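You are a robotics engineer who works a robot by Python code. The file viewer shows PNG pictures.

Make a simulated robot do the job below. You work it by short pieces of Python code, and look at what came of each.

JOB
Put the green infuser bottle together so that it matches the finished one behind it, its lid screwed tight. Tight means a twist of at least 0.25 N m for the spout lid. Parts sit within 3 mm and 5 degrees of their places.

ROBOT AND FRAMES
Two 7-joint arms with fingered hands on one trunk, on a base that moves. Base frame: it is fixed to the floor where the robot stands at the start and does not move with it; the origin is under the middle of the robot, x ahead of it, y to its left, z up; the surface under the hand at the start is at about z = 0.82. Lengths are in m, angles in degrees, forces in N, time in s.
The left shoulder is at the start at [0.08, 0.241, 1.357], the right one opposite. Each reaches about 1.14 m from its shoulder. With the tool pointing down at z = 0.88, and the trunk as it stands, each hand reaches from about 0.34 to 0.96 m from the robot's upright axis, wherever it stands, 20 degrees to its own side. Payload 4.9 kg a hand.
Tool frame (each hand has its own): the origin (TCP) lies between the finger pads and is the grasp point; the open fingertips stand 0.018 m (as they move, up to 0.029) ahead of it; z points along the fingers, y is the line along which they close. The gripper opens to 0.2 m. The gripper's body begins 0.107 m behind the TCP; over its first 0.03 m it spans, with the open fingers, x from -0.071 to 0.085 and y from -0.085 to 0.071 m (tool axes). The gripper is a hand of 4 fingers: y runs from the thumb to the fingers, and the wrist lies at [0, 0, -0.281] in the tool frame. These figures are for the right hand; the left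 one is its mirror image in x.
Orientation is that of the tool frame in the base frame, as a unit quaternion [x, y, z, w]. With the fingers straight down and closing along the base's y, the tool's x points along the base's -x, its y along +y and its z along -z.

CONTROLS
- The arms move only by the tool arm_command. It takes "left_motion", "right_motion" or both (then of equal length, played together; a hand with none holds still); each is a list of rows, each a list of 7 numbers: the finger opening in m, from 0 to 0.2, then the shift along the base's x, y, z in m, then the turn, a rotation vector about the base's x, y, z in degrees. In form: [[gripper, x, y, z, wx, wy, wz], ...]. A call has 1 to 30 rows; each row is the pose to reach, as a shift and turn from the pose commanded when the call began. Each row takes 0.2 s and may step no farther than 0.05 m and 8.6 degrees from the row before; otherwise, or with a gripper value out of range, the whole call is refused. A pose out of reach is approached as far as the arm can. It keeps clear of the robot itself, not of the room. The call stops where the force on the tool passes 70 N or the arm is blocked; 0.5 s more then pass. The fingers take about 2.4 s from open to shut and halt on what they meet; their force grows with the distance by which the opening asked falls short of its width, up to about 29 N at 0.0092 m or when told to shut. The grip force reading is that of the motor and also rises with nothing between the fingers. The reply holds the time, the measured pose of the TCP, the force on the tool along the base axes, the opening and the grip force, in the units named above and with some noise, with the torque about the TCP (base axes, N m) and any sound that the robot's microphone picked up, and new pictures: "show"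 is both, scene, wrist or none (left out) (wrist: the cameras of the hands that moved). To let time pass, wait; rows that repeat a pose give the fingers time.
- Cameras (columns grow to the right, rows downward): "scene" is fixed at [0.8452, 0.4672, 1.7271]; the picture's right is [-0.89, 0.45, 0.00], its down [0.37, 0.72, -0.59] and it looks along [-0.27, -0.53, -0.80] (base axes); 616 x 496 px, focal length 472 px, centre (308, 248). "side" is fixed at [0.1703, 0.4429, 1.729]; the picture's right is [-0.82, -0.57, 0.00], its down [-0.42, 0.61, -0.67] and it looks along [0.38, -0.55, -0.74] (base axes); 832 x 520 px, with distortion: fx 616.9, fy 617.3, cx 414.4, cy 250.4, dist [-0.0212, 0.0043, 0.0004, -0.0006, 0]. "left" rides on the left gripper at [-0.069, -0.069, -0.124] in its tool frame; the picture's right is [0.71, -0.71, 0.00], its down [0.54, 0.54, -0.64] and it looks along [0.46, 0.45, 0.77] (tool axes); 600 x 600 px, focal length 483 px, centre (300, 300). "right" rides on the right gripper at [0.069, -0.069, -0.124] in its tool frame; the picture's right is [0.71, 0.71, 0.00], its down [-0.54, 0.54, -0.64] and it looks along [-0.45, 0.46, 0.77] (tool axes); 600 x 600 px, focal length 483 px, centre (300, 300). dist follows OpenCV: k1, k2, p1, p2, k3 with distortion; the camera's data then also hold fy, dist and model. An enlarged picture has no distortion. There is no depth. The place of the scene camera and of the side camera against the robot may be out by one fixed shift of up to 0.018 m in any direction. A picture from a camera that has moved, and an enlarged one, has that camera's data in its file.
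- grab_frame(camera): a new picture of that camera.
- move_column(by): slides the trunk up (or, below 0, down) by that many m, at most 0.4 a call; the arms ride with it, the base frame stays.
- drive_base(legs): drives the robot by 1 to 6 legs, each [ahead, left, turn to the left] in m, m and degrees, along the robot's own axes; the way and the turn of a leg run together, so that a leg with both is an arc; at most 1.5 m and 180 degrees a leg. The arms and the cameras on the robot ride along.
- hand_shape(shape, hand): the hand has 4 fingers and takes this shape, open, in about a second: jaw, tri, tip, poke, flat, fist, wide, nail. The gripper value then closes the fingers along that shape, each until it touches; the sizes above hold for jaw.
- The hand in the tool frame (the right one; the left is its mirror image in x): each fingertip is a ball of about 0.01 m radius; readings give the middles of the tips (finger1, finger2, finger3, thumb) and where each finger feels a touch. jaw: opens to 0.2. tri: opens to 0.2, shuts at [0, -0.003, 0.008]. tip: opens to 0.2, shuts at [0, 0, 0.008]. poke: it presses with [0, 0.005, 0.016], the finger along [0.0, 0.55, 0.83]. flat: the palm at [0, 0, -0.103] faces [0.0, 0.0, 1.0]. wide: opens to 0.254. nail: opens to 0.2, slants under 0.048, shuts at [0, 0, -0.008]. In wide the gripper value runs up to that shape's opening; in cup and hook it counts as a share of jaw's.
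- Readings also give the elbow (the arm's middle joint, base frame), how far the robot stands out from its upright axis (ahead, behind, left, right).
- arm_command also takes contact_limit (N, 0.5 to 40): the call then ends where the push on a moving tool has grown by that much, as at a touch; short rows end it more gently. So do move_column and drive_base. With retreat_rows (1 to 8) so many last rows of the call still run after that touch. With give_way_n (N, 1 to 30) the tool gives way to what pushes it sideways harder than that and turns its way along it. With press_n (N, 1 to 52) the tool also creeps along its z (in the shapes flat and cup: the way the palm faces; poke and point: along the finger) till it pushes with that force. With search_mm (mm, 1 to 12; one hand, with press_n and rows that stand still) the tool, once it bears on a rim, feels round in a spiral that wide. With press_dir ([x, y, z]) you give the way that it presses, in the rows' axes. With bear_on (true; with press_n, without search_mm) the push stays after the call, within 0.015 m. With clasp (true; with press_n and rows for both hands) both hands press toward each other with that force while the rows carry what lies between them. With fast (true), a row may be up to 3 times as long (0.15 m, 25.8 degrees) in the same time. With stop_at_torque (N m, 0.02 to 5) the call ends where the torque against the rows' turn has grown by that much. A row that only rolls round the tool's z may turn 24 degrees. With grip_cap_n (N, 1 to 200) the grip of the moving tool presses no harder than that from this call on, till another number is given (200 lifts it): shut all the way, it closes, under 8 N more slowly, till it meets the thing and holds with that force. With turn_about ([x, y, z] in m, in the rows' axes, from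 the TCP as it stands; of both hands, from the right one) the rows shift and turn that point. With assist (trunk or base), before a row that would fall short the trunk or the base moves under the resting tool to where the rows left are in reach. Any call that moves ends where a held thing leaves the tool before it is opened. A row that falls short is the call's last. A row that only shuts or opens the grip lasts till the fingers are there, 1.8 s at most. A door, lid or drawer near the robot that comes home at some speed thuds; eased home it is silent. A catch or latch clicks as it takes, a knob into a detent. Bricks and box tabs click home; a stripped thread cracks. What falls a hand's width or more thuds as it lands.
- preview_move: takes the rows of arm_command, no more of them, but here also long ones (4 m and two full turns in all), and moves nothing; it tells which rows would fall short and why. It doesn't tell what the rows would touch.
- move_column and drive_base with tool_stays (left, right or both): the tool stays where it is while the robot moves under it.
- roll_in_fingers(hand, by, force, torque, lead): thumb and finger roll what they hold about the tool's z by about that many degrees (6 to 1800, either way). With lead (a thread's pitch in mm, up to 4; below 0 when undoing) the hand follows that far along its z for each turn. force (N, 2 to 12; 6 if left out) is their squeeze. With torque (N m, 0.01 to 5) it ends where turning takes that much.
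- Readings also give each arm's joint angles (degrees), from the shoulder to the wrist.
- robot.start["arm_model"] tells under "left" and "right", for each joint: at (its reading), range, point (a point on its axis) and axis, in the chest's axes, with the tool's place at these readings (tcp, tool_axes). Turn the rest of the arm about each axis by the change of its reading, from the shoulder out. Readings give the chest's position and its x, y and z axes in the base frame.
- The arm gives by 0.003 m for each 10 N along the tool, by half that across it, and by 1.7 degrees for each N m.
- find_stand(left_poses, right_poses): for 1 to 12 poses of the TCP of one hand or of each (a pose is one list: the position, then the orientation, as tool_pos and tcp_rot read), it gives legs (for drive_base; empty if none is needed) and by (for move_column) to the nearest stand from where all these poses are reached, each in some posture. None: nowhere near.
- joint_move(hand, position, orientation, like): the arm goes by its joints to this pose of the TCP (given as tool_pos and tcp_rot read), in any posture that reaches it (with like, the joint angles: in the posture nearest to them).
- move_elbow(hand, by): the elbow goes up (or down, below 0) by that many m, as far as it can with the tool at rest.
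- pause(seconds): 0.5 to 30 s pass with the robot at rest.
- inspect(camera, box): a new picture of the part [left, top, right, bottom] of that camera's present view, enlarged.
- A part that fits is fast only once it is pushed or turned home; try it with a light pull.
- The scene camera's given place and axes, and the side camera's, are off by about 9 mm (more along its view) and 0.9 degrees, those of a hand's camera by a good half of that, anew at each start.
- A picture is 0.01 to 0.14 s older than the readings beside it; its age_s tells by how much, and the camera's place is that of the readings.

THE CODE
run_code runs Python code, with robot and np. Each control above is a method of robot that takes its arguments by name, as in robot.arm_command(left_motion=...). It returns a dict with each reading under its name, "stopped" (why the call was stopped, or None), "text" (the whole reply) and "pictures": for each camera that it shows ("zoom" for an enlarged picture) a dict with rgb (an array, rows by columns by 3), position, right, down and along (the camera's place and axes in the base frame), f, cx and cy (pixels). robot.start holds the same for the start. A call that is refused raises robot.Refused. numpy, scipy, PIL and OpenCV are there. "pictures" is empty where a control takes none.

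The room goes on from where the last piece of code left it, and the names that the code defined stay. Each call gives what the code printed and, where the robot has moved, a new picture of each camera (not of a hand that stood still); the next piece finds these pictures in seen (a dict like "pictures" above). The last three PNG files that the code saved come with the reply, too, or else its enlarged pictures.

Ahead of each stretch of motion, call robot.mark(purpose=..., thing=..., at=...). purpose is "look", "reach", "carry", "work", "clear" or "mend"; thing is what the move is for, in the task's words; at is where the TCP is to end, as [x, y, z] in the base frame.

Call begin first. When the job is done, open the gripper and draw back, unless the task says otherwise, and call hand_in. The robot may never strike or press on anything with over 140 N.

Request:
begin()

```text
The code runs in /workdir/runs/start0.
time: 0.0
left_tool_pos: [0.6206, 0.3361, 1.2354]
left_tcp_rot: [0.0, 1.0, 0.0, -0.001]
left_contact_force: [0.0, 0.2, -0.3]
left_wrist_torque: [0.0, 0.01, 0.0]
left_gripper_width: 0.1998
left_finger_force: 0.1
left_shape: jaw
left_fingertips: [[-0.1108, -0.001, 0.0076], [0.0005, 0.1101, 0.0083], [0.1094, -0.0004, 0.0087], [0.0002, -0.1101, 0.0071]]
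left_joint angles: [57.9, 85.5, -64.6, 109.2, 94.1, -115.3, 141.2]
left_elbow: [0.3502, 0.6005, 1.3396]
right_tool_pos: [0.647, -0.2585, 1.2453]
right_tcp_rot: [0.0, 1.0, -0.001, 0.0]
right_contact_force: [-0.2, -0.3, -0.1]
right_wrist_torque: [0.0, -0.01, 0.02]
right_gripper_width: 0.2001
right_finger_force: 0.1
right_shape: jaw
right_fingertips: [[0.1092, -0.0002, 0.0081], [0.0002, 0.1089, 0.0076], [-0.1085, 0.0006, 0.0079], [0.0006, -0.1101, 0.0084]]
right_joint angles: [48.4, 86.6, -64.6, 105.9, 93.6, -115.3, -32.5]
right_elbow: [0.4041, -0.5515, 1.3506]
trunk travel left (down, up): [-0.375, 0.465]
robot x, y, heading: [-0.0002, 0.0003, 0.0]
stands out: [0.766, 0.3, 0.69, 0.64]
chest position: [0.0066, 0.0006, 1.3559]
chest axes: [[1.0, 0.0, -0.0047], [0.0, 1.0, -0.0003], [0.0047, 0.0003, 1.0]]
at 0 s; pictures: scene, right, left, side
```

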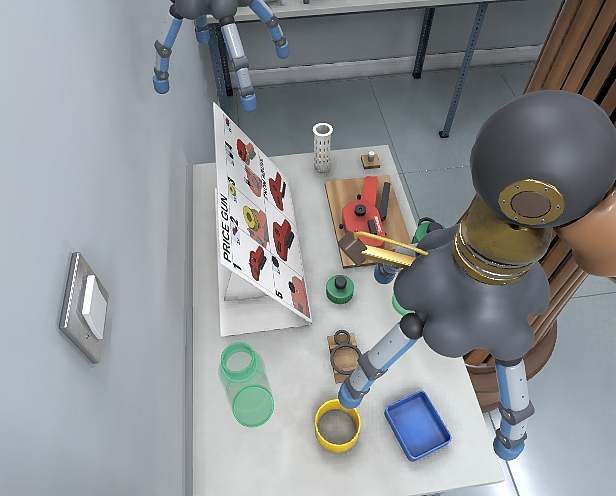

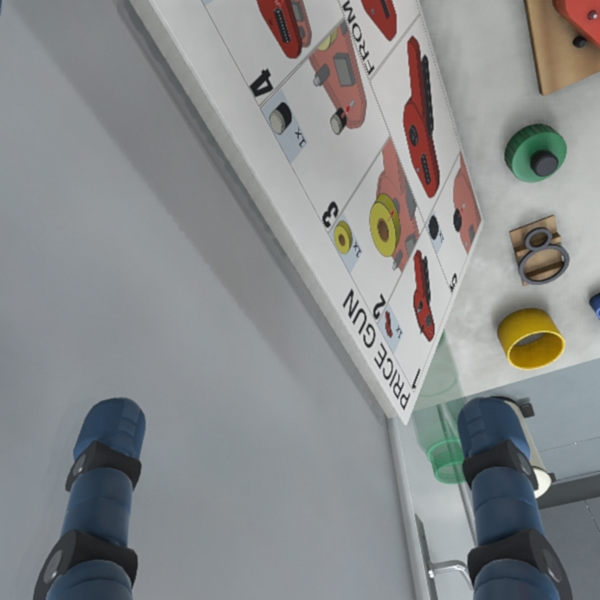

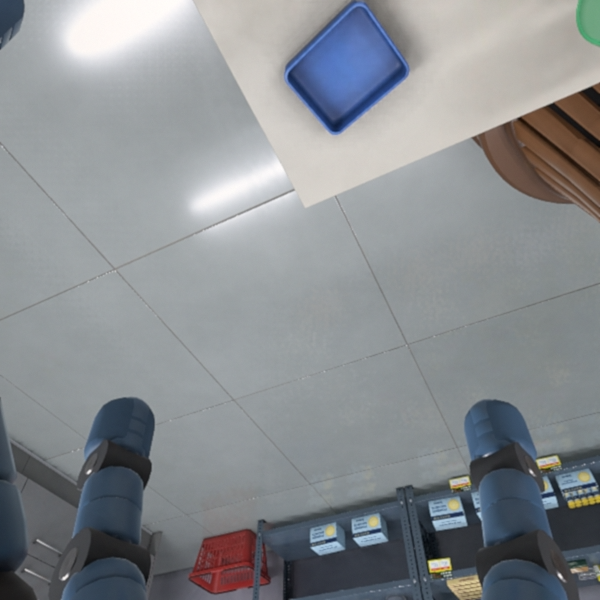

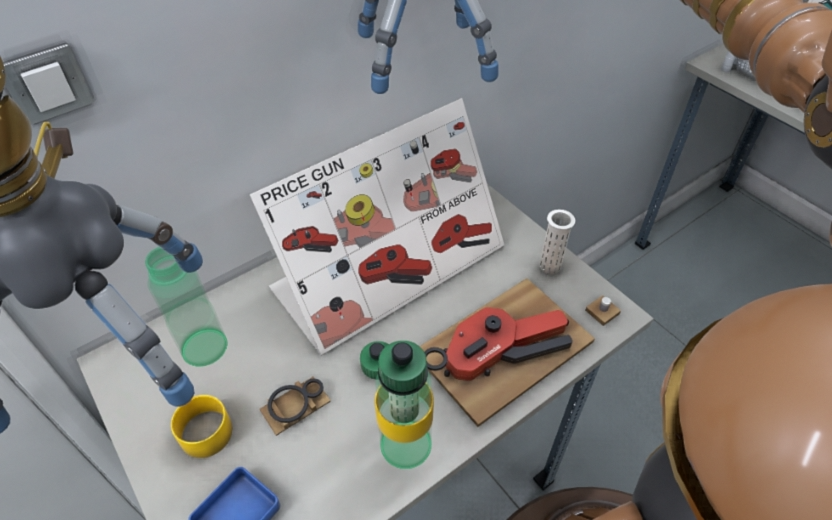

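```python
print(robot.start.keys())
for k,v in robot.start['pictures'].items():
    print(k,{a:(b if a!='rgb' else b.shape) for a,b in v.items()})
print(robot.start['arm_model'])
a=robot.inspect(camera='side',box=[340,320,470,480])
b=robot.inspect(camera='side',box=[130,230,350,470])
c=robot.inspect(camera='side',box=[510,190,650,340])
```

```text
dict_keys(['stopped', 'text', 'time', 'left_tool_pos', 'left_tcp_rot', 'left_contact_force', 'left_wrist_torque', 'left_gripper_width', 'left_finger_force', 'left_shape', 'left_fingertips', 'left_joint angles', 'left_elbow', 'right_tool_pos', 'right_tcp_rot', 'right_contact_force', 'right_wrist_torque', 'right_gripper_width', 'right_finger_force', 'right_shape', 'right_fingertips', 'right_joint angles', 'right_elbow', 'trunk travel left (down, up)', 'robot x, y, heading', 'stands out', 'chest position', 'chest axes', 'pictures', 'arm_model'])
scene {'position': array([0.8452, 0.4672, 1.7271]), 'right': array([-0.8909,  0.4542,  0.    ]), 'down': array([ 0.3656,  0.7171, -0.5934]), 'along': array([-0.2695, -0.5287, -0.8049]), 'f': 471.8, 'cx': 308.0, 'cy': 248.0, 'age_s': 0.09, 'rgb': (496, 616, 3)}
right {'position': array([ 0.577 , -0.3271,  1.3685]), 'right': array([-7.069e-01,  7.074e-01, -5.000e-04]), 'down': array([0.5428, 0.5429, 0.6407]), 'along': array([ 0.4536,  0.4527, -0.7677]), 'f': 482.9, 'cx': 300.0, 'cy': 300.0, 'age_s': 0.042, 'rgb': (600, 600, 3)}
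left {'position': array([0.6909, 0.2682, 1.3609]), 'right': array([-0.7067, -0.7075,  0.0014]), 'down': array([-0.5411,  0.5418,  0.6432]), 'along': array([-0.4558,  0.4539, -0.7657]), 'f': 482.9, 'cx': 300.0, 'cy': 300.0, 'age_s': 0.029, 'rgb': (600, 600, 3)}
side {'position': array([0.1703, 0.4429, 1.729 ]), 'right': array([-0.8232, -0.5677,  0.    ]), 'down': array([-0.4224,  0.6125, -0.6681]), 'along': array([ 0.3793, -0.55  , -0.7441]), 'f': 616.9, 'cx': 414.4, 'cy': 250.4, 'fy': 617.3, 'dist': array([-0.0212,  0.0043,  0.0004, -0.0006,  0.    ]), 'model': 'radial', 'age_s': 0.084, 'rgb': (520, 832, 3)}
{'left': {'at': [57.92, 85.53, -64.61, 109.18, 94.05, -115.27, 141.15], 'range': [[-107.0, 107.0], [-66.0, 124.0], [-147.0, 147.0], [2.0, 147.0], [-164.0, 164.0], [-115.0, 115.0], [-172.0, 172.0]], 'point': [[0.0731, 0.2405, 0.1109], [0.0736, 0.2405, 0.0006], [0.1447, 0.3539, -0.0095], [0.3429, 0.5996, -0.0153], [0.4487, 0.5335, 0.0447], [0.607, 0.3359, 0.1659], [0.6076, 0.3359, 0.0959]], 'axis': [[-0.0047, -0.0003, 1.0], [0.8473, -0.5311, 0.0038], [-0.5298, -0.8448, 0.0753], [0.3301, -0.2872, -0.8992], [-0.5638, 0.7041, -0.4318], [-0.7786, -0.6275, -0.0068], [-0.0086, -0.0001, 1.0]], 'slides': [False, False, False, False, False, False, False], 'tcp': [0.6094, 0.3359, -0.1148], 'tool_axes': [[-1.0, -0.0004, -0.0086], [-0.0004, 1.0, 0.0001], [0.0086, 0.0001, -1.0]]}, 'right': {'at': [48.37, 86.57, -64.6, 105.88, 93.58, -115.28, -32.5], 'range': [[-107.0, 107.0], [-66.0, 124.0], [-147.0, 147.0], [2.0, 147.0], [-164.0, 164.0], [-115.0, 115.0], [-172.0, 172.0]], 'point': [[0.0731, -0.2414, 0.1107], [0.0736, -0.2413, 0.0004], [0.1626, -0.3414, -0.0072], [0.3989, -0.551, -0.0071], [0.4968, -0.4733, 0.0524], [0.6322, -0.2592, 0.1733], [0.6328, -0.2592, 0.1033]], 'axis': [[0.0047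, 0.0003, -1.0], [-0.7475, -0.6643, -0.0037], [0.6634, -0.7461, -0.0569], [-0.289, -0.3256, 0.9002], [0.4823, 0.7628, 0.4307], [0.8434, -0.5373, 0.007], [0.0081, -0.0004, -1.0]], 'slides': [False, False, False, False, False, False, False], 'tcp': [0.6345, -0.2593, -0.1074], 'tool_axes': [[-1.0, -0.0001, -0.0081], [-0.0001, 1.0, -0.0004], [0.0081, -0.0004, -1.0]]}}
at 0 s; pictures: 002_zoom.png, 003_zoom.png, 004_zoom.png
```

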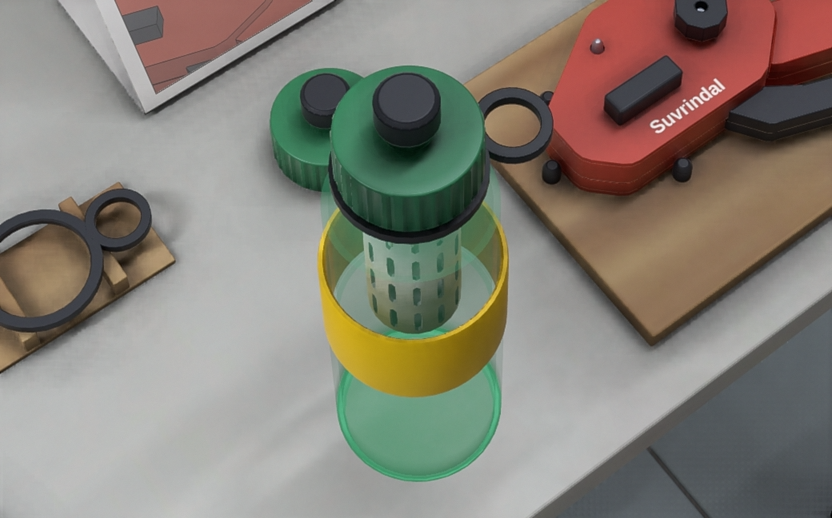

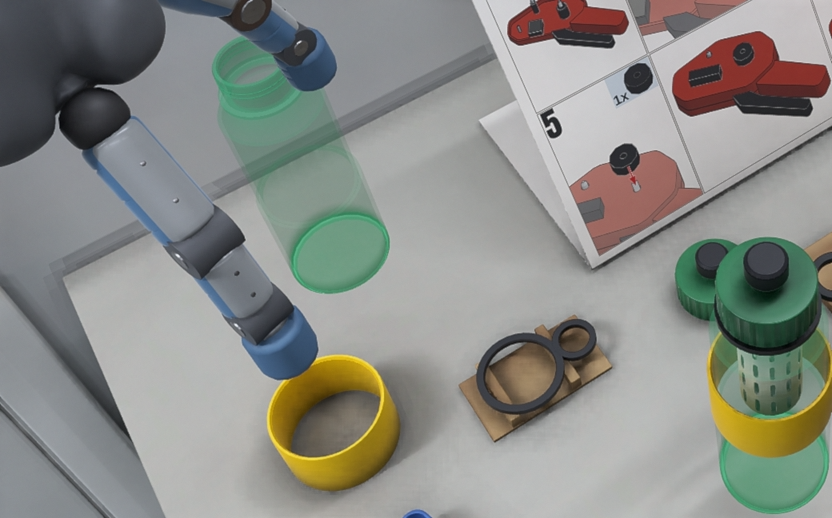

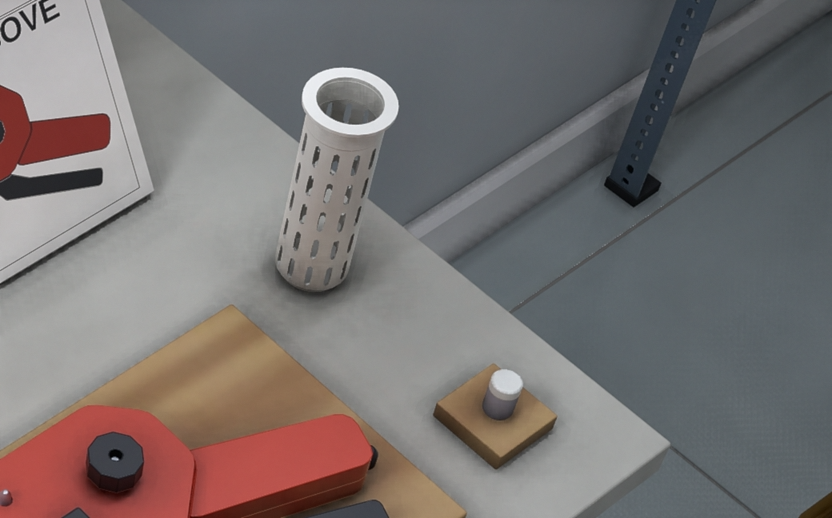

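```python
Z={}
def zoom(cam,box,name=None):
    r=robot.inspect(camera=cam,box=box)
    p=r['pictures']['zoom']
    if name: Z[name]=p
    print(name,{a:(np.round(b,4) if a!='rgb' and not isinstance(b,str) else (b.shape if a=='rgb' else b)) for a,b in p.items()})
    return p
Z['s_ref']=a['pictures']['zoom'];Z['s_left']=b['pictures']['zoom'];Z['s_bask']=c['pictures']['zoom']
for k in Z: print(k,{a:b for a,b in Z[k].items() if a!='rgb'})
zoom('scene',[200,330,300,440],'c_body')
zoom('scene',[295,260,395,460],'c_mid')
zoom('scene',[290,110,400,190],'c_bask')
```

```text
s_ref {'position': array([0.1703, 0.4429, 1.729 ]), 'right': array([-0.8232, -0.5677,  0.    ]), 'down': array([-0.4224,  0.6125, -0.6681]), 'along': array([ 0.3793, -0.55  , -0.7441]), 'f': 1992.6, 'cx': 446.1, 'cy': -224.8, 'age_s': 0.084}
s_left {'position': array([0.1703, 0.4429, 1.729 ]), 'right': array([-0.8232, -0.5677,  0.    ]), 'down': array([-0.4224,  0.6125, -0.6681]), 'along': array([ 0.3793, -0.55  , -0.7441]), 'f': 1325.8, 'cx': 792.4, 'cy': 44.0, 'age_s': 0.084}
s_bask {'position': array([0.1703, 0.4429, 1.729 ]), 'right': array([-0.8232, -0.5677,  0.    ]), 'down': array([-0.4224,  0.6125, -0.6681]), 'along': array([ 0.3793, -0.55  , -0.7441]), 'f': 2125.5, 'cx': -156.4, 'cy': 208.9, 'age_s': 0.084}
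c_body {'position': array([0.8452, 0.4672, 1.7271]), 'right': array([-0.8909,  0.4542,  0.    ]), 'down': array([ 0.3656,  0.7171, -0.5934]), 'along': array([-0.2695, -0.5287, -0.8049]), 'f': np.float64(2127.2), 'cx': np.float64(569.5), 'cy': np.float64(-369.7), 'age_s': np.float64(0.09), 'rgb': (496, 616, 3)}
c_mid {'position': array([0.8452, 0.4672, 1.7271]), 'right': array([-0.8909,  0.4542,  0.    ]), 'down': array([ 0.3656,  0.7171, -0.5934]), 'along': array([-0.2695, -0.5287, -0.8049]), 'f': np.float64(1170.0), 'cx': np.float64(216.2), 'cy': np.float64(-29.8), 'age_s': np.float64(0.09), 'rgb': (496, 616, 3)}
c_bask {'position': array([0.8452, 0.4672, 1.7271]), 'right': array([-0.8909,  0.4542,  0.    ]), 'down': array([ 0.3656,  0.7171, -0.5934]), 'along': array([-0.2695, -0.5287, -0.8049]), 'f': np.float64(2641.9), 'cx': np.float64(100.8), 'cy': np.float64(796.8), 'age_s': np.float64(0.09), 'rgb': (496, 616, 3)}
at 0 s; pictures: 005_zoom.png, 006_zoom.png, 007_zoom.png
```

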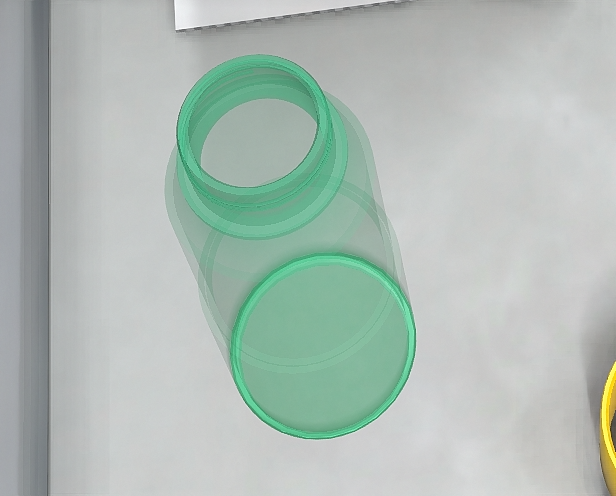

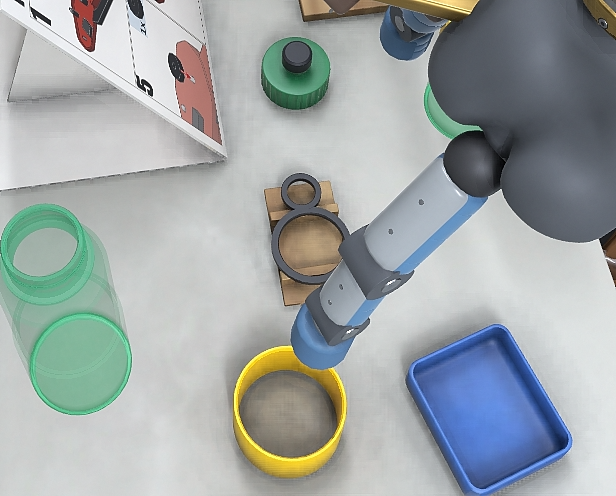

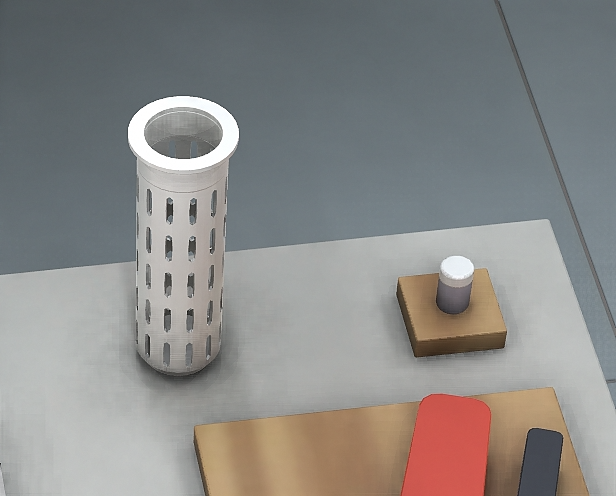

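```python
import cv2
from PIL import Image
from scipy.spatial.transform import Rotation as R
from scipy.optimize import least_squares
def ray(p,u,v):
    x=(u-p['cx'])/p['f']; y=(v-p['cy'])/p.get('fy',p['f'])
    if 'dist' in p:
        pt=cv2.undistortPoints(np.array([[[x,y]]],float),np.eye(3),np.array(p['dist']))[0,0]; x,y=pt
    d=np.array(p['along'])+x*np.array(p['right'])+y*np.array(p['down'])
    return np.array(p['position']),d/np.linalg.norm(d)
def onz(p,u,v,z):
    o,d=ray(p,u,v); return o+d*(z-o[2])/d[2]
def proj(p,P):
    P=np.atleast_2d(P)-np.array(p['position'])
    z=P@np.array(p['along']); x=P@np.array(p['right'])/z; y=P@np.array(p['down'])/z
    if 'dist' in p:
        k1,k2,p1,p2,k3=p['dist']; r2=x*x+y*y; f=1+k1*r2+k2*r2*r2+k3*r2**3
        x,y=x*f+2*p1*x*y+p2*(r2+2*x*x), y*f+p1*(r2+2*y*y)+2*p2*x*y
    return np.stack([p['cx']+p['f']*x,p['cy']+p.get('fy',p['f'])*y],1)
def tri(*obs):
    A=np.zeros((3,3));b=np.zeros(3);rs=[]
    for p,u,v in obs:
        o,d=ray(p,u,v);M=np.eye(3)-np.outer(d,d);A+=M;b+=M@o;rs.append((o,M))
    X=np.linalg.solve(A,b)
    return np.round(X,4),[round(float(np.linalg.norm(M@(X-o))),4) for o,M in rs]
print('body bottom',tri((Z['c_body'],323,347),(Z['s_left'],341,253)))
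print('body top',tri((Z['c_body'],255,124),(Z['s_left'],252,65)))
print('sleeve top',tri((Z['c_mid'],290,402),(Z['s_left'],328,407)))
print('loop big',tri((Z['c_mid'],311,245),(Z['s_left'],520,372)))
print('loop small',tri((Z['c_mid'],301,191),(Z['s_left'],574,339)))
print('lid top',tri((Z['c_mid'],297,52),(Z['s_left'],713,256)))
print('bask top',tri((Z['c_bask'],183,132),(Z['s_bask'],350,101)))
print('peg top',tri((Z['c_bask'],456,268),(Z['s_bask'],506,383)))
print('table corner',tri((Z['c_bask'],548,220),(Z['s_bask'],668,443)))
zoom('side',[365,330,460,430],'s_ref2')
zoom('side',[250,360,340,440],'s_loop')
zoom('side',[130,235,240,375],'s_body')
```

```text
body bottom (array([0.8062, 0.1621, 0.8188]), [0.0019, 0.0019])
body top (array([0.8072, 0.1625, 1.0515]), [0.0028, 0.0028])
sleeve top (array([0.6847, 0.2706, 0.8656]), [0.0014, 0.0014])
loop big (array([0.6049, 0.1652, 0.8396]), [0.0019, 0.0019])
loop small (array([0.5893, 0.1218, 0.8414]), [0.0026, 0.0026])
lid top (array([0.5359, 0.0171, 0.869 ]), [0.0029, 0.0029])
bask top (array([ 0.3925, -0.3376,  0.9617]), [0.0046, 0.0046])
peg top (array([ 0.2661, -0.2945,  0.8654]), [0.0044, 0.0044])
table corner (array([ 0.1853, -0.3322,  0.8335]), [0.0042, 0.0042])
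s_ref2 {'position': array([0.1703, 0.4429, 1.729 ]), 'right': array([-0.8232, -0.5677,  0.    ]), 'down': array([-0.4224,  0.6125, -0.6681]), 'along': array([ 0.3793, -0.55  , -0.7441]), 'f': np.float64(3189.2), 'cx': np.float64(425.6), 'cy': np.float64(-411.2), 'age_s': np.float64(0.084), 'rgb': (518, 832, 3)}
s_loop {'position': array([0.1703, 0.4429, 1.729 ]), 'right': array([-0.8232, -0.5677,  0.    ]), 'down': array([-0.4224,  0.6125, -0.6681]), 'along': array([ 0.3793, -0.55  , -0.7441]), 'f': np.float64(3974.7), 'cx': np.float64(1186.6), 'cy': np.float64(-705.9), 'age_s': np.float64(0.084), 'rgb': (518, 832, 3)}
s_body {'position': array([0.1703, 0.4429, 1.729 ]), 'right': array([-0.8232, -0.5677,  0.    ]), 'down': array([-0.4224,  0.6125, -0.6681]), 'along': array([ 0.3793, -0.55  , -0.7441]), 'f': np.float64(2276.1), 'cx': np.float64(1264.7), 'cy': np.float64(57.0), 'age_s': np.float64(0.084), 'rgb': (518, 832, 3)}
at 0 s; pictures: 008_zoom.png, 009_zoom.png, 010_zoom.png
```

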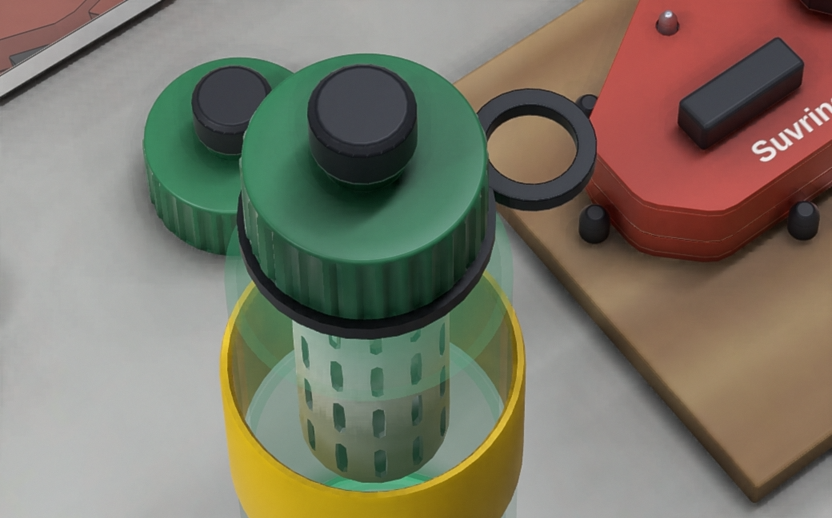

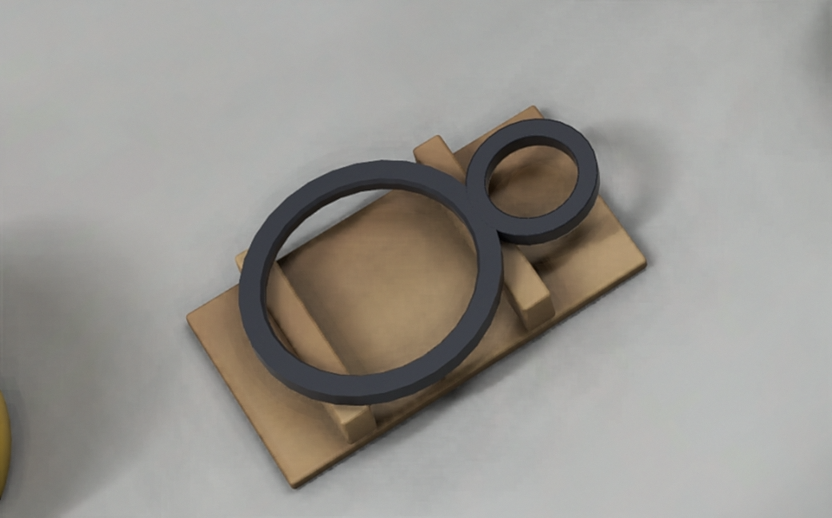

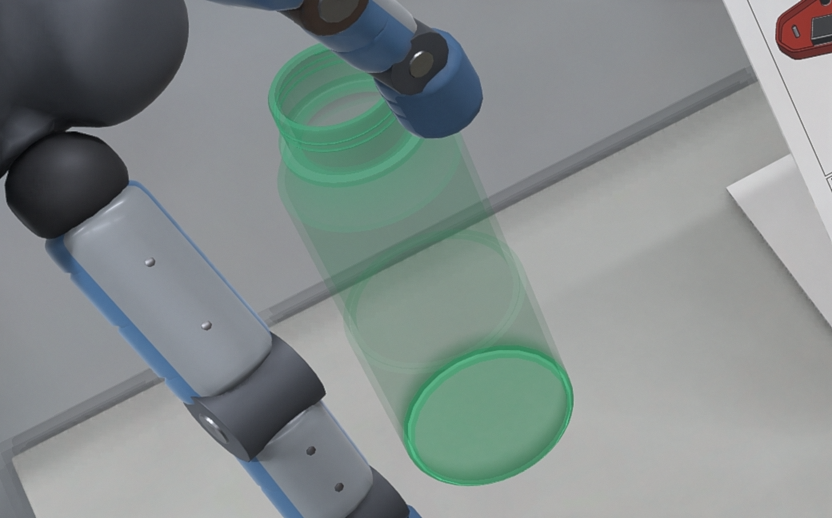

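```python
S=robot.start['pictures']
def ortho(p,z,x0=0.1,x1=1.1,y0=-0.55,y1=0.55,res=0.00125):
    xs=np.arange(x1,x0,-res); ys=np.arange(y1,y0,-res)
    X,Y=np.meshgrid(xs,ys,indexing='ij')
    P=np.stack([X.ravel(),Y.ravel(),np.full(X.size,z)],1)
    uv=proj(p,P).reshape(X.shape+(2,)).astype(np.float32)
    im=cv2.remap(np.ascontiguousarray(p['rgb']),uv[...,0],uv[...,1],cv2.INTER_LINEAR)
    for x in np.arange(np.ceil(x0*10)/10,x1,0.1):
        r=int((x1-x)/res); cv2.line(im,(0,r),(im.shape[1],r),(255,0,0),1); cv2.putText(im,'%.1f'%x,(0,r-2),0,0.4,(255,255,0))
    for y in np.arange(np.ceil(y0*10)/10,y1,0.1):
        c=int((y1-y)/res); cv2.line(im,(c,0),(c,im.shape[0]),(255,0,0),1); cv2.putText(im,'%.1f'%y,(c+2,12),0,0.4,(255,255,0))
    return im
Image.fromarray(ortho(S['scene'],0.82)).save('o1.png')
Image.fromarray(ortho(S['side'],0.82)).save('o2.png')
sc,sd=S['scene'],S['side']
print('sign top L',tri((sc,220,265),(sd,250,195)))
print('sign top R',tri((sc,214,103),(sd,463,99)))
print('sign bot L',tri((sc,313,323),(sd,322,354)))
print('sign back L',tri((sc,220,336),(sd,268,286)))
print('switch',tri((sc,92,305),(sd,45,86)))
print('table back corner',tri((sc,192,165),(sd,490,186)), onz(sd,77,357,0.82))
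print('ref bottom',onz(Z['s_ref'],419,405,0.82))
```

```text
sign top L (array([0.7748, 0.0106, 1.0812]), [0.0022, 0.0022])
sign top R (array([ 0.6359, -0.3894,  1.0867]), [0.0042, 0.0042])
sign bot L (array([0.6247, 0.06  , 0.8287]), [0.0021, 0.0021])
sign back L (array([ 0.8103, -0.0025,  0.8213]), [0.0043, 0.0043])
switch (array([0.9344, 0.1524, 1.2956]), [0.0041, 0.0041])
table back corner (array([ 0.6759, -0.6389,  0.6896]), [0.0198, 0.0198]) [0.97214786 0.30389961 0.82      ]
ref bottom [0.41484145 0.11110124 0.82      ]
at 0 s; pictures: o1.png, o2.png
```

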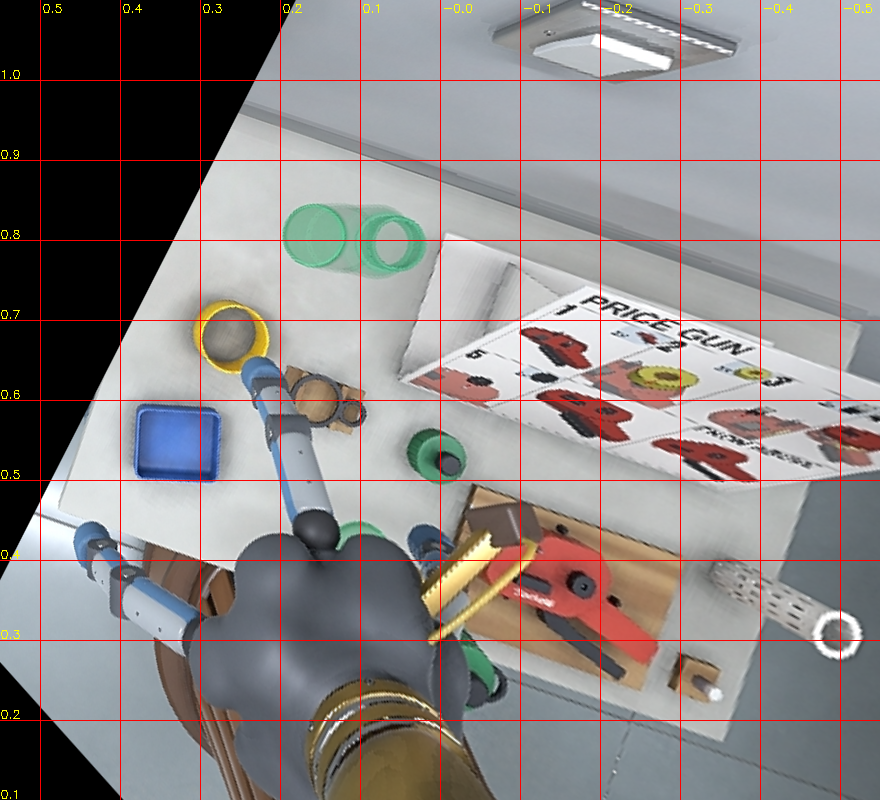

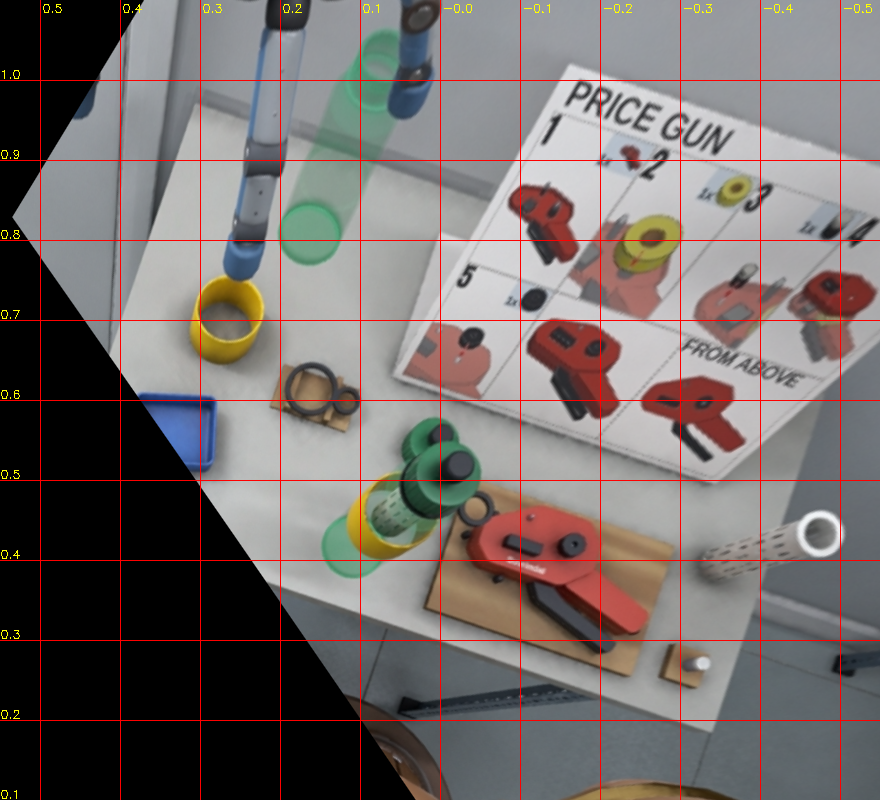

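```python
zoom('side',[360,385,455,475],'s_ref3')
zoom('side',[150,385,255,465],'s_sleeve')
zoom('scene',[300,385,380,462],'c_sleeve')
```

```text
s_ref3 {'position': array([0.1703, 0.4429, 1.729 ]), 'right': array([-0.8232, -0.5677,  0.    ]), 'down': array([-0.4224,  0.6125, -0.6681]), 'along': array([ 0.3793, -0.55  , -0.7441]), 'f': np.float64(3540.6), 'cx': np.float64(455.4), 'cy': np.float64(-772.8), 'age_s': np.float64(0.084), 'rgb': (518, 832, 3)}
s_sleeve {'position': array([0.1703, 0.4429, 1.729 ]), 'right': array([-0.8232, -0.5677,  0.    ]), 'down': array([-0.4224,  0.6125, -0.6681]), 'along': array([ 0.3793, -0.55  , -0.7441]), 'f': np.float64(3958.0), 'cx': np.float64(1780.4), 'cy': np.float64(-864.5), 'age_s': np.float64(0.084), 'rgb': (518, 832, 3)}
c_sleeve {'position': array([0.8452, 0.4672, 1.7271]), 'right': array([-0.8909,  0.4542,  0.    ]), 'down': array([ 0.3656,  0.7171, -0.5934]), 'along': array([-0.2695, -0.5287, -0.8049]), 'f': np.float64(3038.9), 'cx': np.float64(101.9), 'cy': np.float64(-882.5), 'age_s': np.float64(0.09), 'rgb': (496, 616, 3)}
at 0 s; pictures: 011_zoom.png, 012_zoom.png, 013_zoom.png
```

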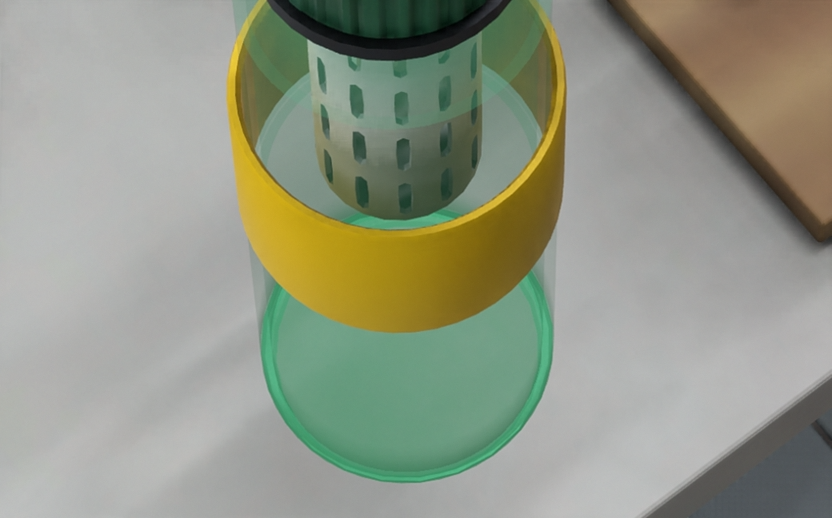

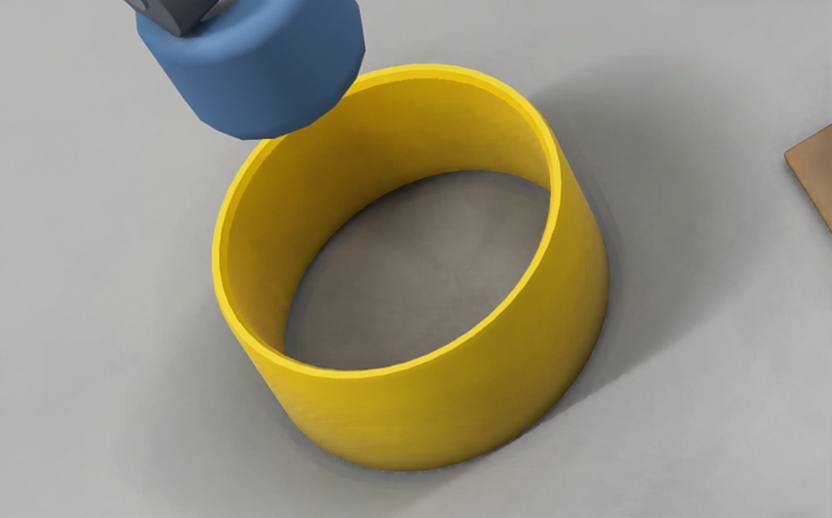

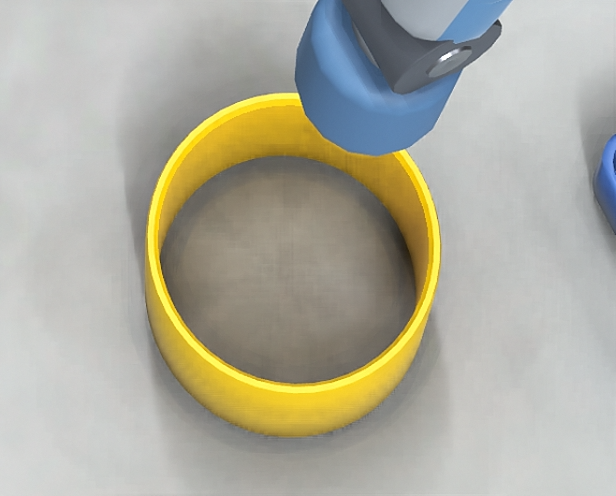

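```python
zoom('scene',[300,255,400,335],'c_lid')
zoom('scene',[205,335,290,405],'c_neck')
zoom('right',[470,100,600,380],'r_parts')
```

```text
c_lid {'position': array([0.8452, 0.4672, 1.7271]), 'right': array([-0.8909,  0.4542,  0.    ]), 'down': array([ 0.3656,  0.7171, -0.5934]), 'along': array([-0.2695, -0.5287, -0.8049]), 'f': np.float64(2906.1), 'cx': np.float64(49.3), 'cy': np.float64(-41.5), 'age_s': np.float64(0.09), 'rgb': (496, 616, 3)}
c_neck {'position': array([0.8452, 0.4672, 1.7271]), 'right': array([-0.8909,  0.4542,  0.    ]), 'down': array([ 0.3656,  0.7171, -0.5934]), 'along': array([-0.2695, -0.5287, -0.8049]), 'f': np.float64(3342.8), 'cx': np.float64(736.7), 'cy': np.float64(-616.5), 'age_s': np.float64(0.09), 'rgb': (496, 616, 3)}
r_parts {'position': array([ 0.577 , -0.3271,  1.3685]), 'right': array([-7.069e-01,  7.074e-01, -5.000e-04]), 'down': array([0.5428, 0.5429, 0.6407]), 'along': array([ 0.4536,  0.4527, -0.7677]), 'f': np.float64(1034.7), 'cx': np.float64(-42.9), 'cy': np.float64(428.6), 'age_s': np.float64(0.042), 'rgb': (600, 600, 3)}
at 0 s; pictures: 014_zoom.png, 015_zoom.png, 016_zoom.png
```

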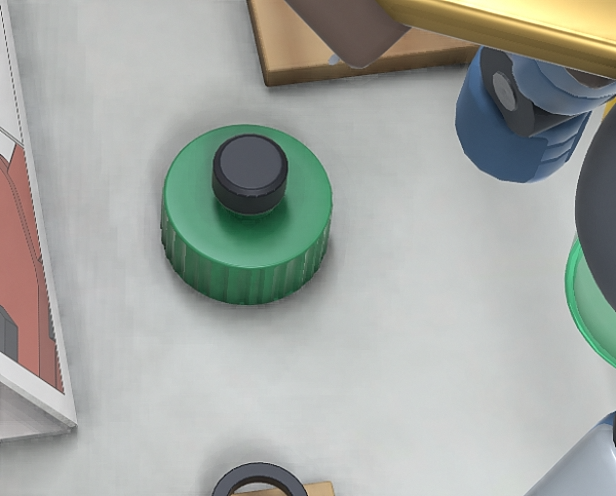

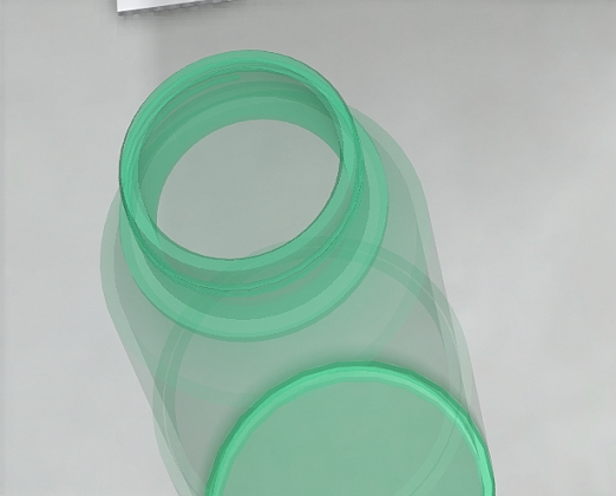

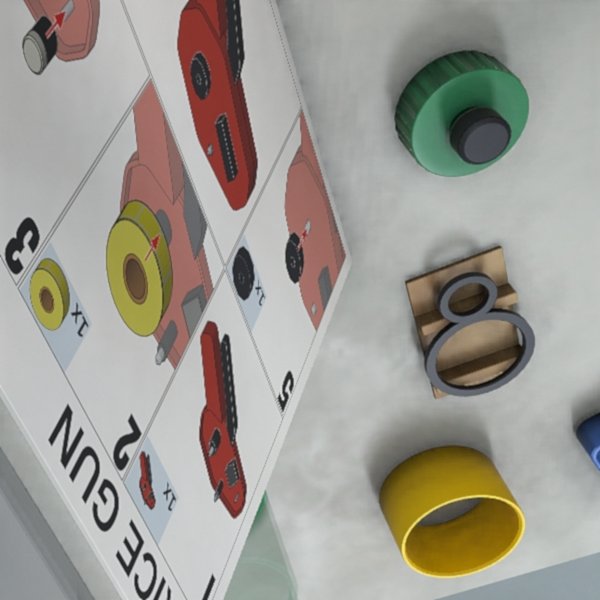

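```python
from scipy.ndimage import map_coordinates, gaussian_filter
def camname(k): return {'s':'side','c':'scene','r':'right','l':'left'}[k[0]]
Z['c0']=S['scene'];Z['s0']=S['side'];Z['r0']=S['right'];Z['l0']=S['left']
CORR={c:np.zeros(6) for c in ['scene','side','left','right']}
def corr(p,c):
    M=np.stack([p['right'],p['down'],p['along']],1)
    U,_,Vt=np.linalg.svd(M);M=U@Vt
    M2=M@R.from_rotvec(c[3:]).as_matrix()
    q=dict(p);q['position']=np.array(p['position'])+M@c[:3];q['right'],q['down'],q['along']=M2.T
    return q
def C(k): return corr(Z[k],CORR[camname(k)])
def circ(x,y,z,r,a0=0,a1=360,n=90):
    t=np.radians(np.linspace(a0,a1,n)); return np.stack([x+r*np.cos(t),y+r*np.sin(t),np.full(n,z)],1)
def backz(p,uv,z):
    uv=np.asarray(uv,float)
    x=(uv[:,0]-p['cx'])/p['f'];y=(uv[:,1]-p['cy'])/p.get('fy',p['f'])
    if 'dist' in p:
        q=cv2.undistortPoints(np.stack([x,y],1)[None],np.eye(3),np.array(p['dist']))[0];x,y=q.T
    d=np.array(p['along'])[None]+x[:,None]*p['right']+y[:,None]*p['down']
    return p['position']+d*((z-p['position'][2])/d[:,2])[:,None]
def fitc(k,uv,z):
    P=backz(C(k),uv,z)
    A=np.c_[2*P[:,:2],np.ones(len(P))];s=np.linalg.lstsq(A,(P[:,:2]**2).sum(1),rcond=None)[0]
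    r=np.sqrt(s[2]+s[0]**2+s[1]**2)
    return np.array([s[0],s[1],z,r])
def draw(k,circles,name,scale=1,pts=None):
    im=np.ascontiguousarray(Z[k]['rgb']).copy()
    if scale!=1: im=cv2.resize(im,None,fx=scale,fy=scale,interpolation=cv2.INTER_CUBIC)
    p=C(k)
    for c in circles:
        for u,v in proj(p,circ(*c,n=72))*scale:
            if abs(u)<5000 and abs(v)<5000: cv2.circle(im,(int(u),int(v)),1,(255,0,0),-1)
    if pts is not None:
        for u,v in proj(p,np.array(pts))*scale:
            if abs(u)<5000 and abs(v)<5000: cv2.drawMarker(im,(int(u),int(v)),(255,0,255),cv2.MARKER_CROSS,10,1)
    Image.fromarray(im).save(name)
OBS=[ # picture, circle, points
('c_sleeve','sl_top',[(146,240),(166,163),(222,106),(280,93),(420,178),(440,250),(417,330),(360,380),(295,392),(220,372),(165,314)]),
('s_sleeve','sl_top',[(212,263),(228,190),(360,75),(430,63),(510,84),(554,140),(561,190),(535,268),(480,329),(410,368),(340,378),(270,358),(226,315)]),
('r_parts','sl_top',[(401,546),(418,512),(470,496),(510,503),(524,524),(505,560),(455,577),(415,568)]),
('s_sleeve','sl_bot',[(608,290),(590,355),(530,425),(460,462),(400,470),(340,456),(300,428)]),
('c_sleeve','sl_bot',[(160,347),(200,405),(250,431),(295,436),(350,424),(400,385)]),
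('r_parts','sl_bot',[(381,492),(395,464),(420,450),(455,446),(485,455),(497,470)]),
('c_neck','neck_top',[(119,172),(140,107),(190,62),(248,49),(310,67),(350,110),(359,150),(340,215),(290,260),(230,274),(170,257),(130,216)]),
('s_body','neck_top',[(268,100),(280,70),(305,49),(320,43),(278,123),(300,134),(330,136),(360,128),(385,112)]),
('c_body','body_bot',[(231,355),(245,400),(280,432),(315,439),(360,427),(400,388),(416,335)]),
('s_body','body_bot',[(407,445),(430,474),(470,486),(520,474),(560,440),(574,400)]),
('s_loop','loop_out',[(239,295),(255,232),(310,178),(380,160),(440,170),(260,360),(310,390),(360,395),(430,378),(480,330),(501,270)]),
('r_parts','loop_out',[(426,367),(440,333),(485,311),(520,320),(535,345),(520,378),(475,396),(440,388)]),
('c_mid','loop_out',[(272,246),(280,222),(310,207),(335,215),(280,268),(310,282),(325,280)]),
('c_lid','lid_top',[(164,198),(180,152),(215,129),(248,124),(300,140),(328,178),(331,205),(310,247),(250,268),(195,251),(170,222)]),
('r_parts','lid_top',[(411,130),(420,97),(450,72),(480,67),(515,80),(529,108),(520,143),(490,169),(455,176),(424,161)]),
('s_ref2','lid_top',[(146,140),(165,88),(200,65),(240,57),(280,65),(155,175),(190,204),(230,213)]),
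('c_bask','bask_top',[(128,132),(145,105),(183,96),(222,106),(239,133),(222,160),(183,169),(145,159)]),
('s_bask','bask_top',[(302,97),(315,76),(348,67),(383,79),(399,105),(385,127),(352,134),(315,122)]),
]
sc0={'sl_top':.866,'sl_bot':.82,'neck_top':1.051,'body_bot':.82,'loop_out':.84,'lid_top':.85,'bask_top':.96}
for k,c,uv in OBS: print(k,c,np.round(fitc(k,uv,sc0[c]),4))
tips={}
for h in ['left','right']:
    Rm=R.from_quat(robot.start[h+'_tcp_rot']).as_matrix()
    tips[h]=np.array(robot.start[h+'_tool_pos'])+np.array(robot.start[h+'_fingertips'])@Rm.T
    print(h,tips[h])
allt=np.r_[tips['left'],tips['right']]
draw('c0',[],'a.png',2,allt);draw('s0',[],'b.png',1.6,allt)
```

```text
c_sleeve sl_top [0.6851 0.269  0.866  0.0406]
s_sleeve sl_top [0.6861 0.2723 0.866  0.04  ]
r_parts sl_top [0.696  0.286  0.866  0.0414]
s_sleeve sl_bot [0.6836 0.2732 0.82   0.0399]
c_sleeve sl_bot [0.6845 0.2698 0.82   0.0407]
r_parts sl_bot [0.6941 0.2801 0.82   0.0403]
c_neck neck_top [0.8078 0.1589 1.051  0.0256]
s_body neck_top [0.8096 0.1626 1.051  0.0264]
c_body body_bot [0.8058 0.1592 0.82   0.0391]
s_body body_bot [0.8054 0.1638 0.82   0.0386]
s_loop loop_out [0.6047 0.167  0.84   0.0322]
r_parts loop_out [0.6144 0.1746 0.84   0.0332]
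c_mid loop_out [0.6041 0.1628 0.84   0.0319]
c_lid lid_top [0.5362 0.0155 0.85   0.0298]
r_parts lid_top [0.5463 0.0208 0.85   0.0305]
s_ref2 lid_top [0.535  0.0213 0.85   0.0292]
c_bask bask_top [ 0.3896 -0.3459  0.96    0.0248]
s_bask bask_top [ 0.392  -0.3332  0.96    0.0243]
left [[0.73138458 0.3351     1.22757842]
 [0.6200834  0.4462     1.22710102]
 [0.51118282 0.3357     1.22691882]
 [0.6203858  0.226      1.22830041]]
right [[ 0.5378     -0.2587162   1.23720042]
 [ 0.6468     -0.14961542  1.23748222]
 [ 0.7555     -0.2579158   1.23739882]
 [ 0.6464     -0.36861658  1.23712022]]
at 0 s; pictures: a.png, b.png
```

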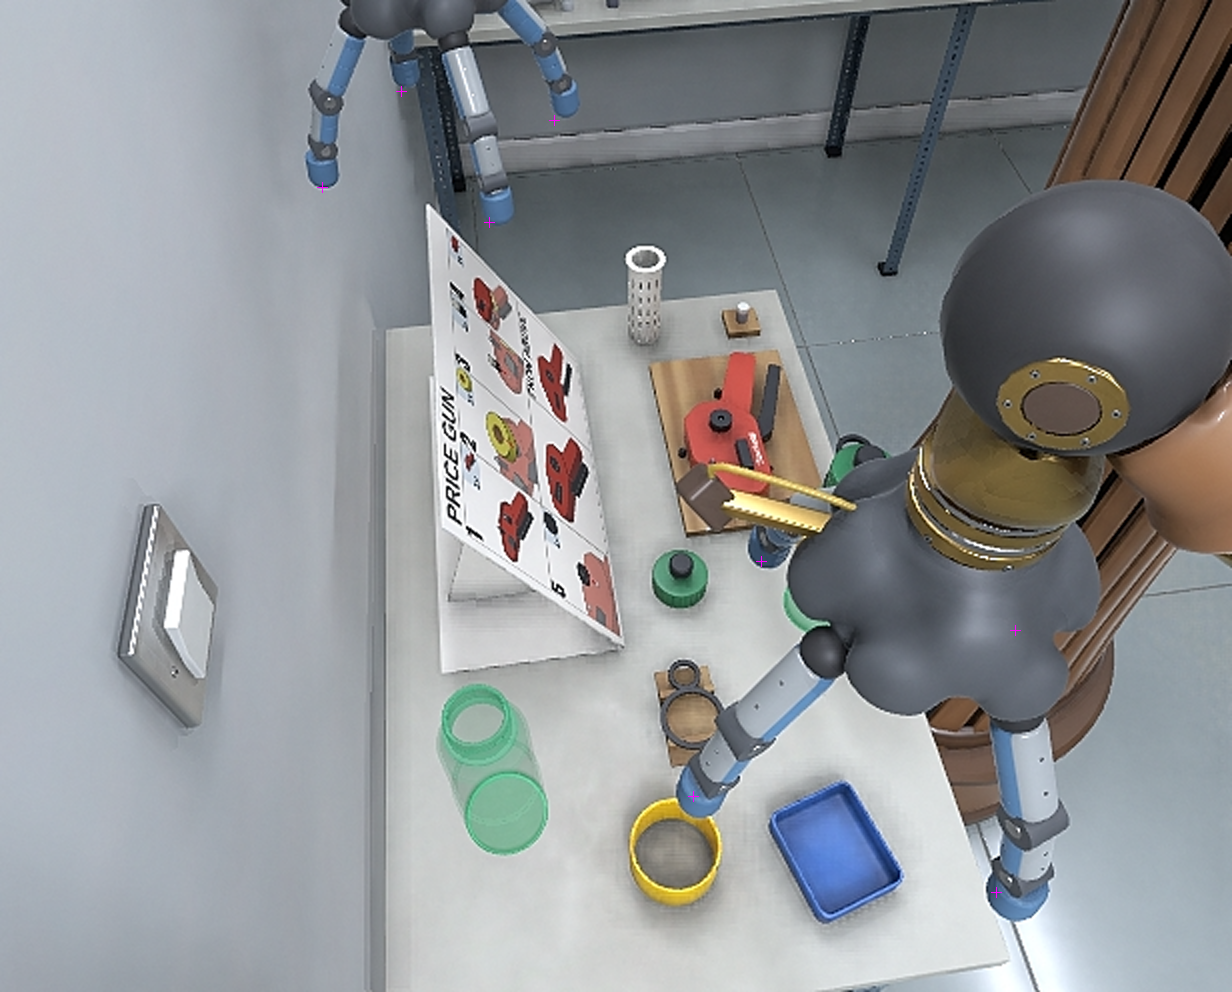

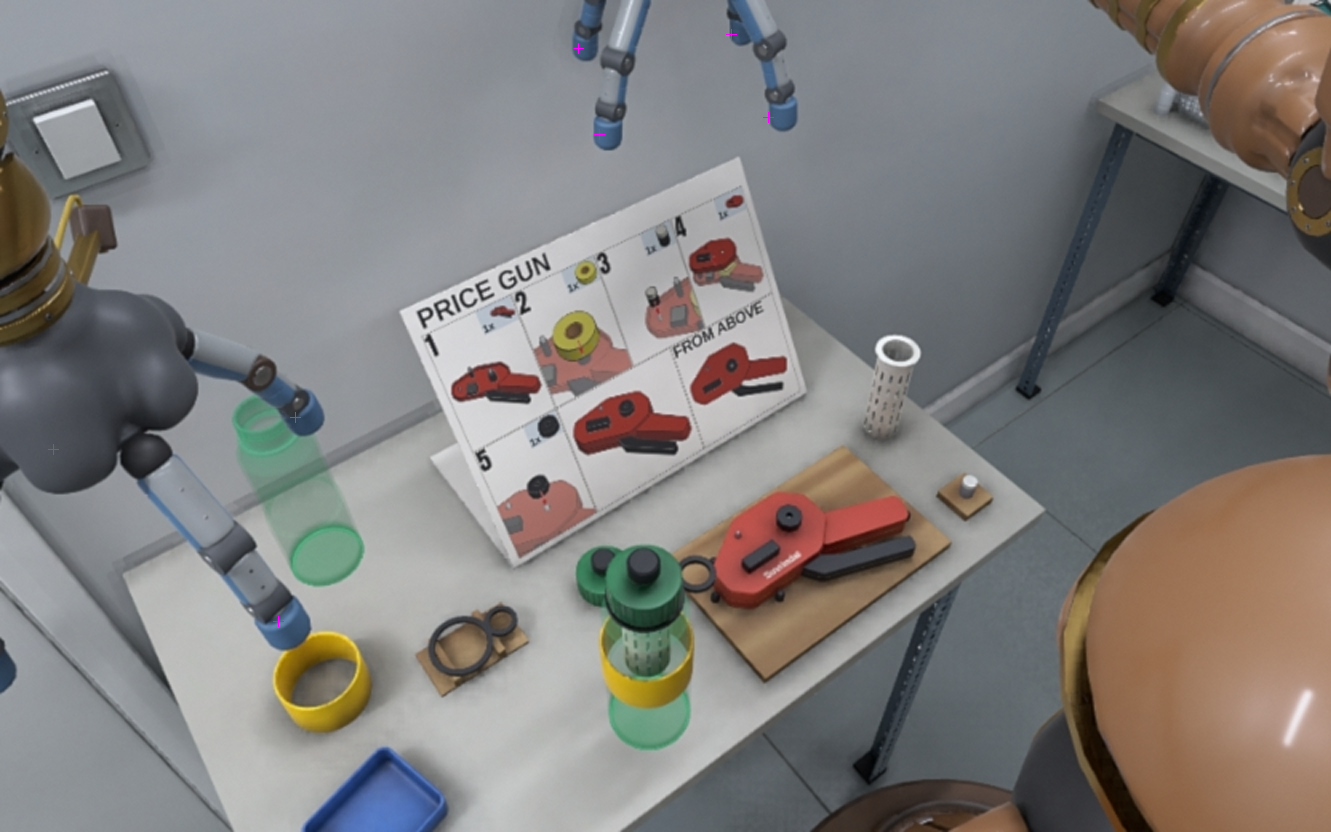

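```python
zoom('scene',[140,10,300,120],'c_rt');zoom('side',[345,0,515,105],'s_rt')
zoom('scene',[320,240,550,480],'c_lt');zoom('side',[130,220,230,430],'s_lt')
draw('c_rt',[],'a.png',1.5,allt);draw('s_rt',[],'b.png',1.2,allt)
draw('c_lt',[],'c1.png',1.5,allt);draw('s_lt',[],'c2.png',1.5,allt)
i1,i2=Image.open('c1.png'),Image.open('c2.png')
w=Image.new('RGB',(i1.width+500,max(i1.height,i2.height)));w.paste(i1,(0,0));w.paste(i2.crop((374,0,874,i2.height)),(i1.width,0));w.save('c.png')
import os;os.remove('c1.png');os.remove('c2.png')
```

```text
c_rt {'position': array([0.8452, 0.4672, 1.7271]), 'right': array([-0.8909,  0.4542,  0.    ]), 'down': array([ 0.3656,  0.7171, -0.5934]), 'along': array([-0.2695, -0.5287, -0.8049]), 'f': np.float64(1816.3), 'cx': np.float64(646.8), 'cy': np.float64(952.6), 'age_s': np.float64(0.09), 'rgb': (496, 616, 3)}
s_rt {'position': array([0.1703, 0.4429, 1.729 ]), 'right': array([-0.8232, -0.5677,  0.    ]), 'down': array([-0.4224,  0.6125, -0.6681]), 'along': array([ 0.3793, -0.55  , -0.7441]), 'f': np.float64(3006.9), 'cx': np.float64(339.0), 'cy': np.float64(1226.5), 'age_s': np.float64(0.084), 'rgb': (518, 832, 3)}
c_lt {'position': array([0.8452, 0.4672, 1.7271]), 'right': array([-0.8909,  0.4542,  0.    ]), 'down': array([ 0.3656,  0.7171, -0.5934]), 'along': array([-0.2695, -0.5287, -0.8049]), 'f': np.float64(975.0), 'cx': np.float64(45.5), 'cy': np.float64(16.5), 'age_s': np.float64(0.09), 'rgb': (496, 616, 3)}
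s_lt {'position': array([0.1703, 0.4429, 1.729 ]), 'right': array([-0.8232, -0.5677,  0.    ]), 'down': array([-0.4224,  0.6125, -0.6681]), 'along': array([ 0.3793, -0.55  , -0.7441]), 'f': np.float64(1516.8), 'cx': np.float64(994.2), 'cy': np.float64(74.9), 'age_s': np.float64(0.084), 'rgb': (518, 832, 3)}
at 0 s; pictures: a.png, b.png, c.png
```

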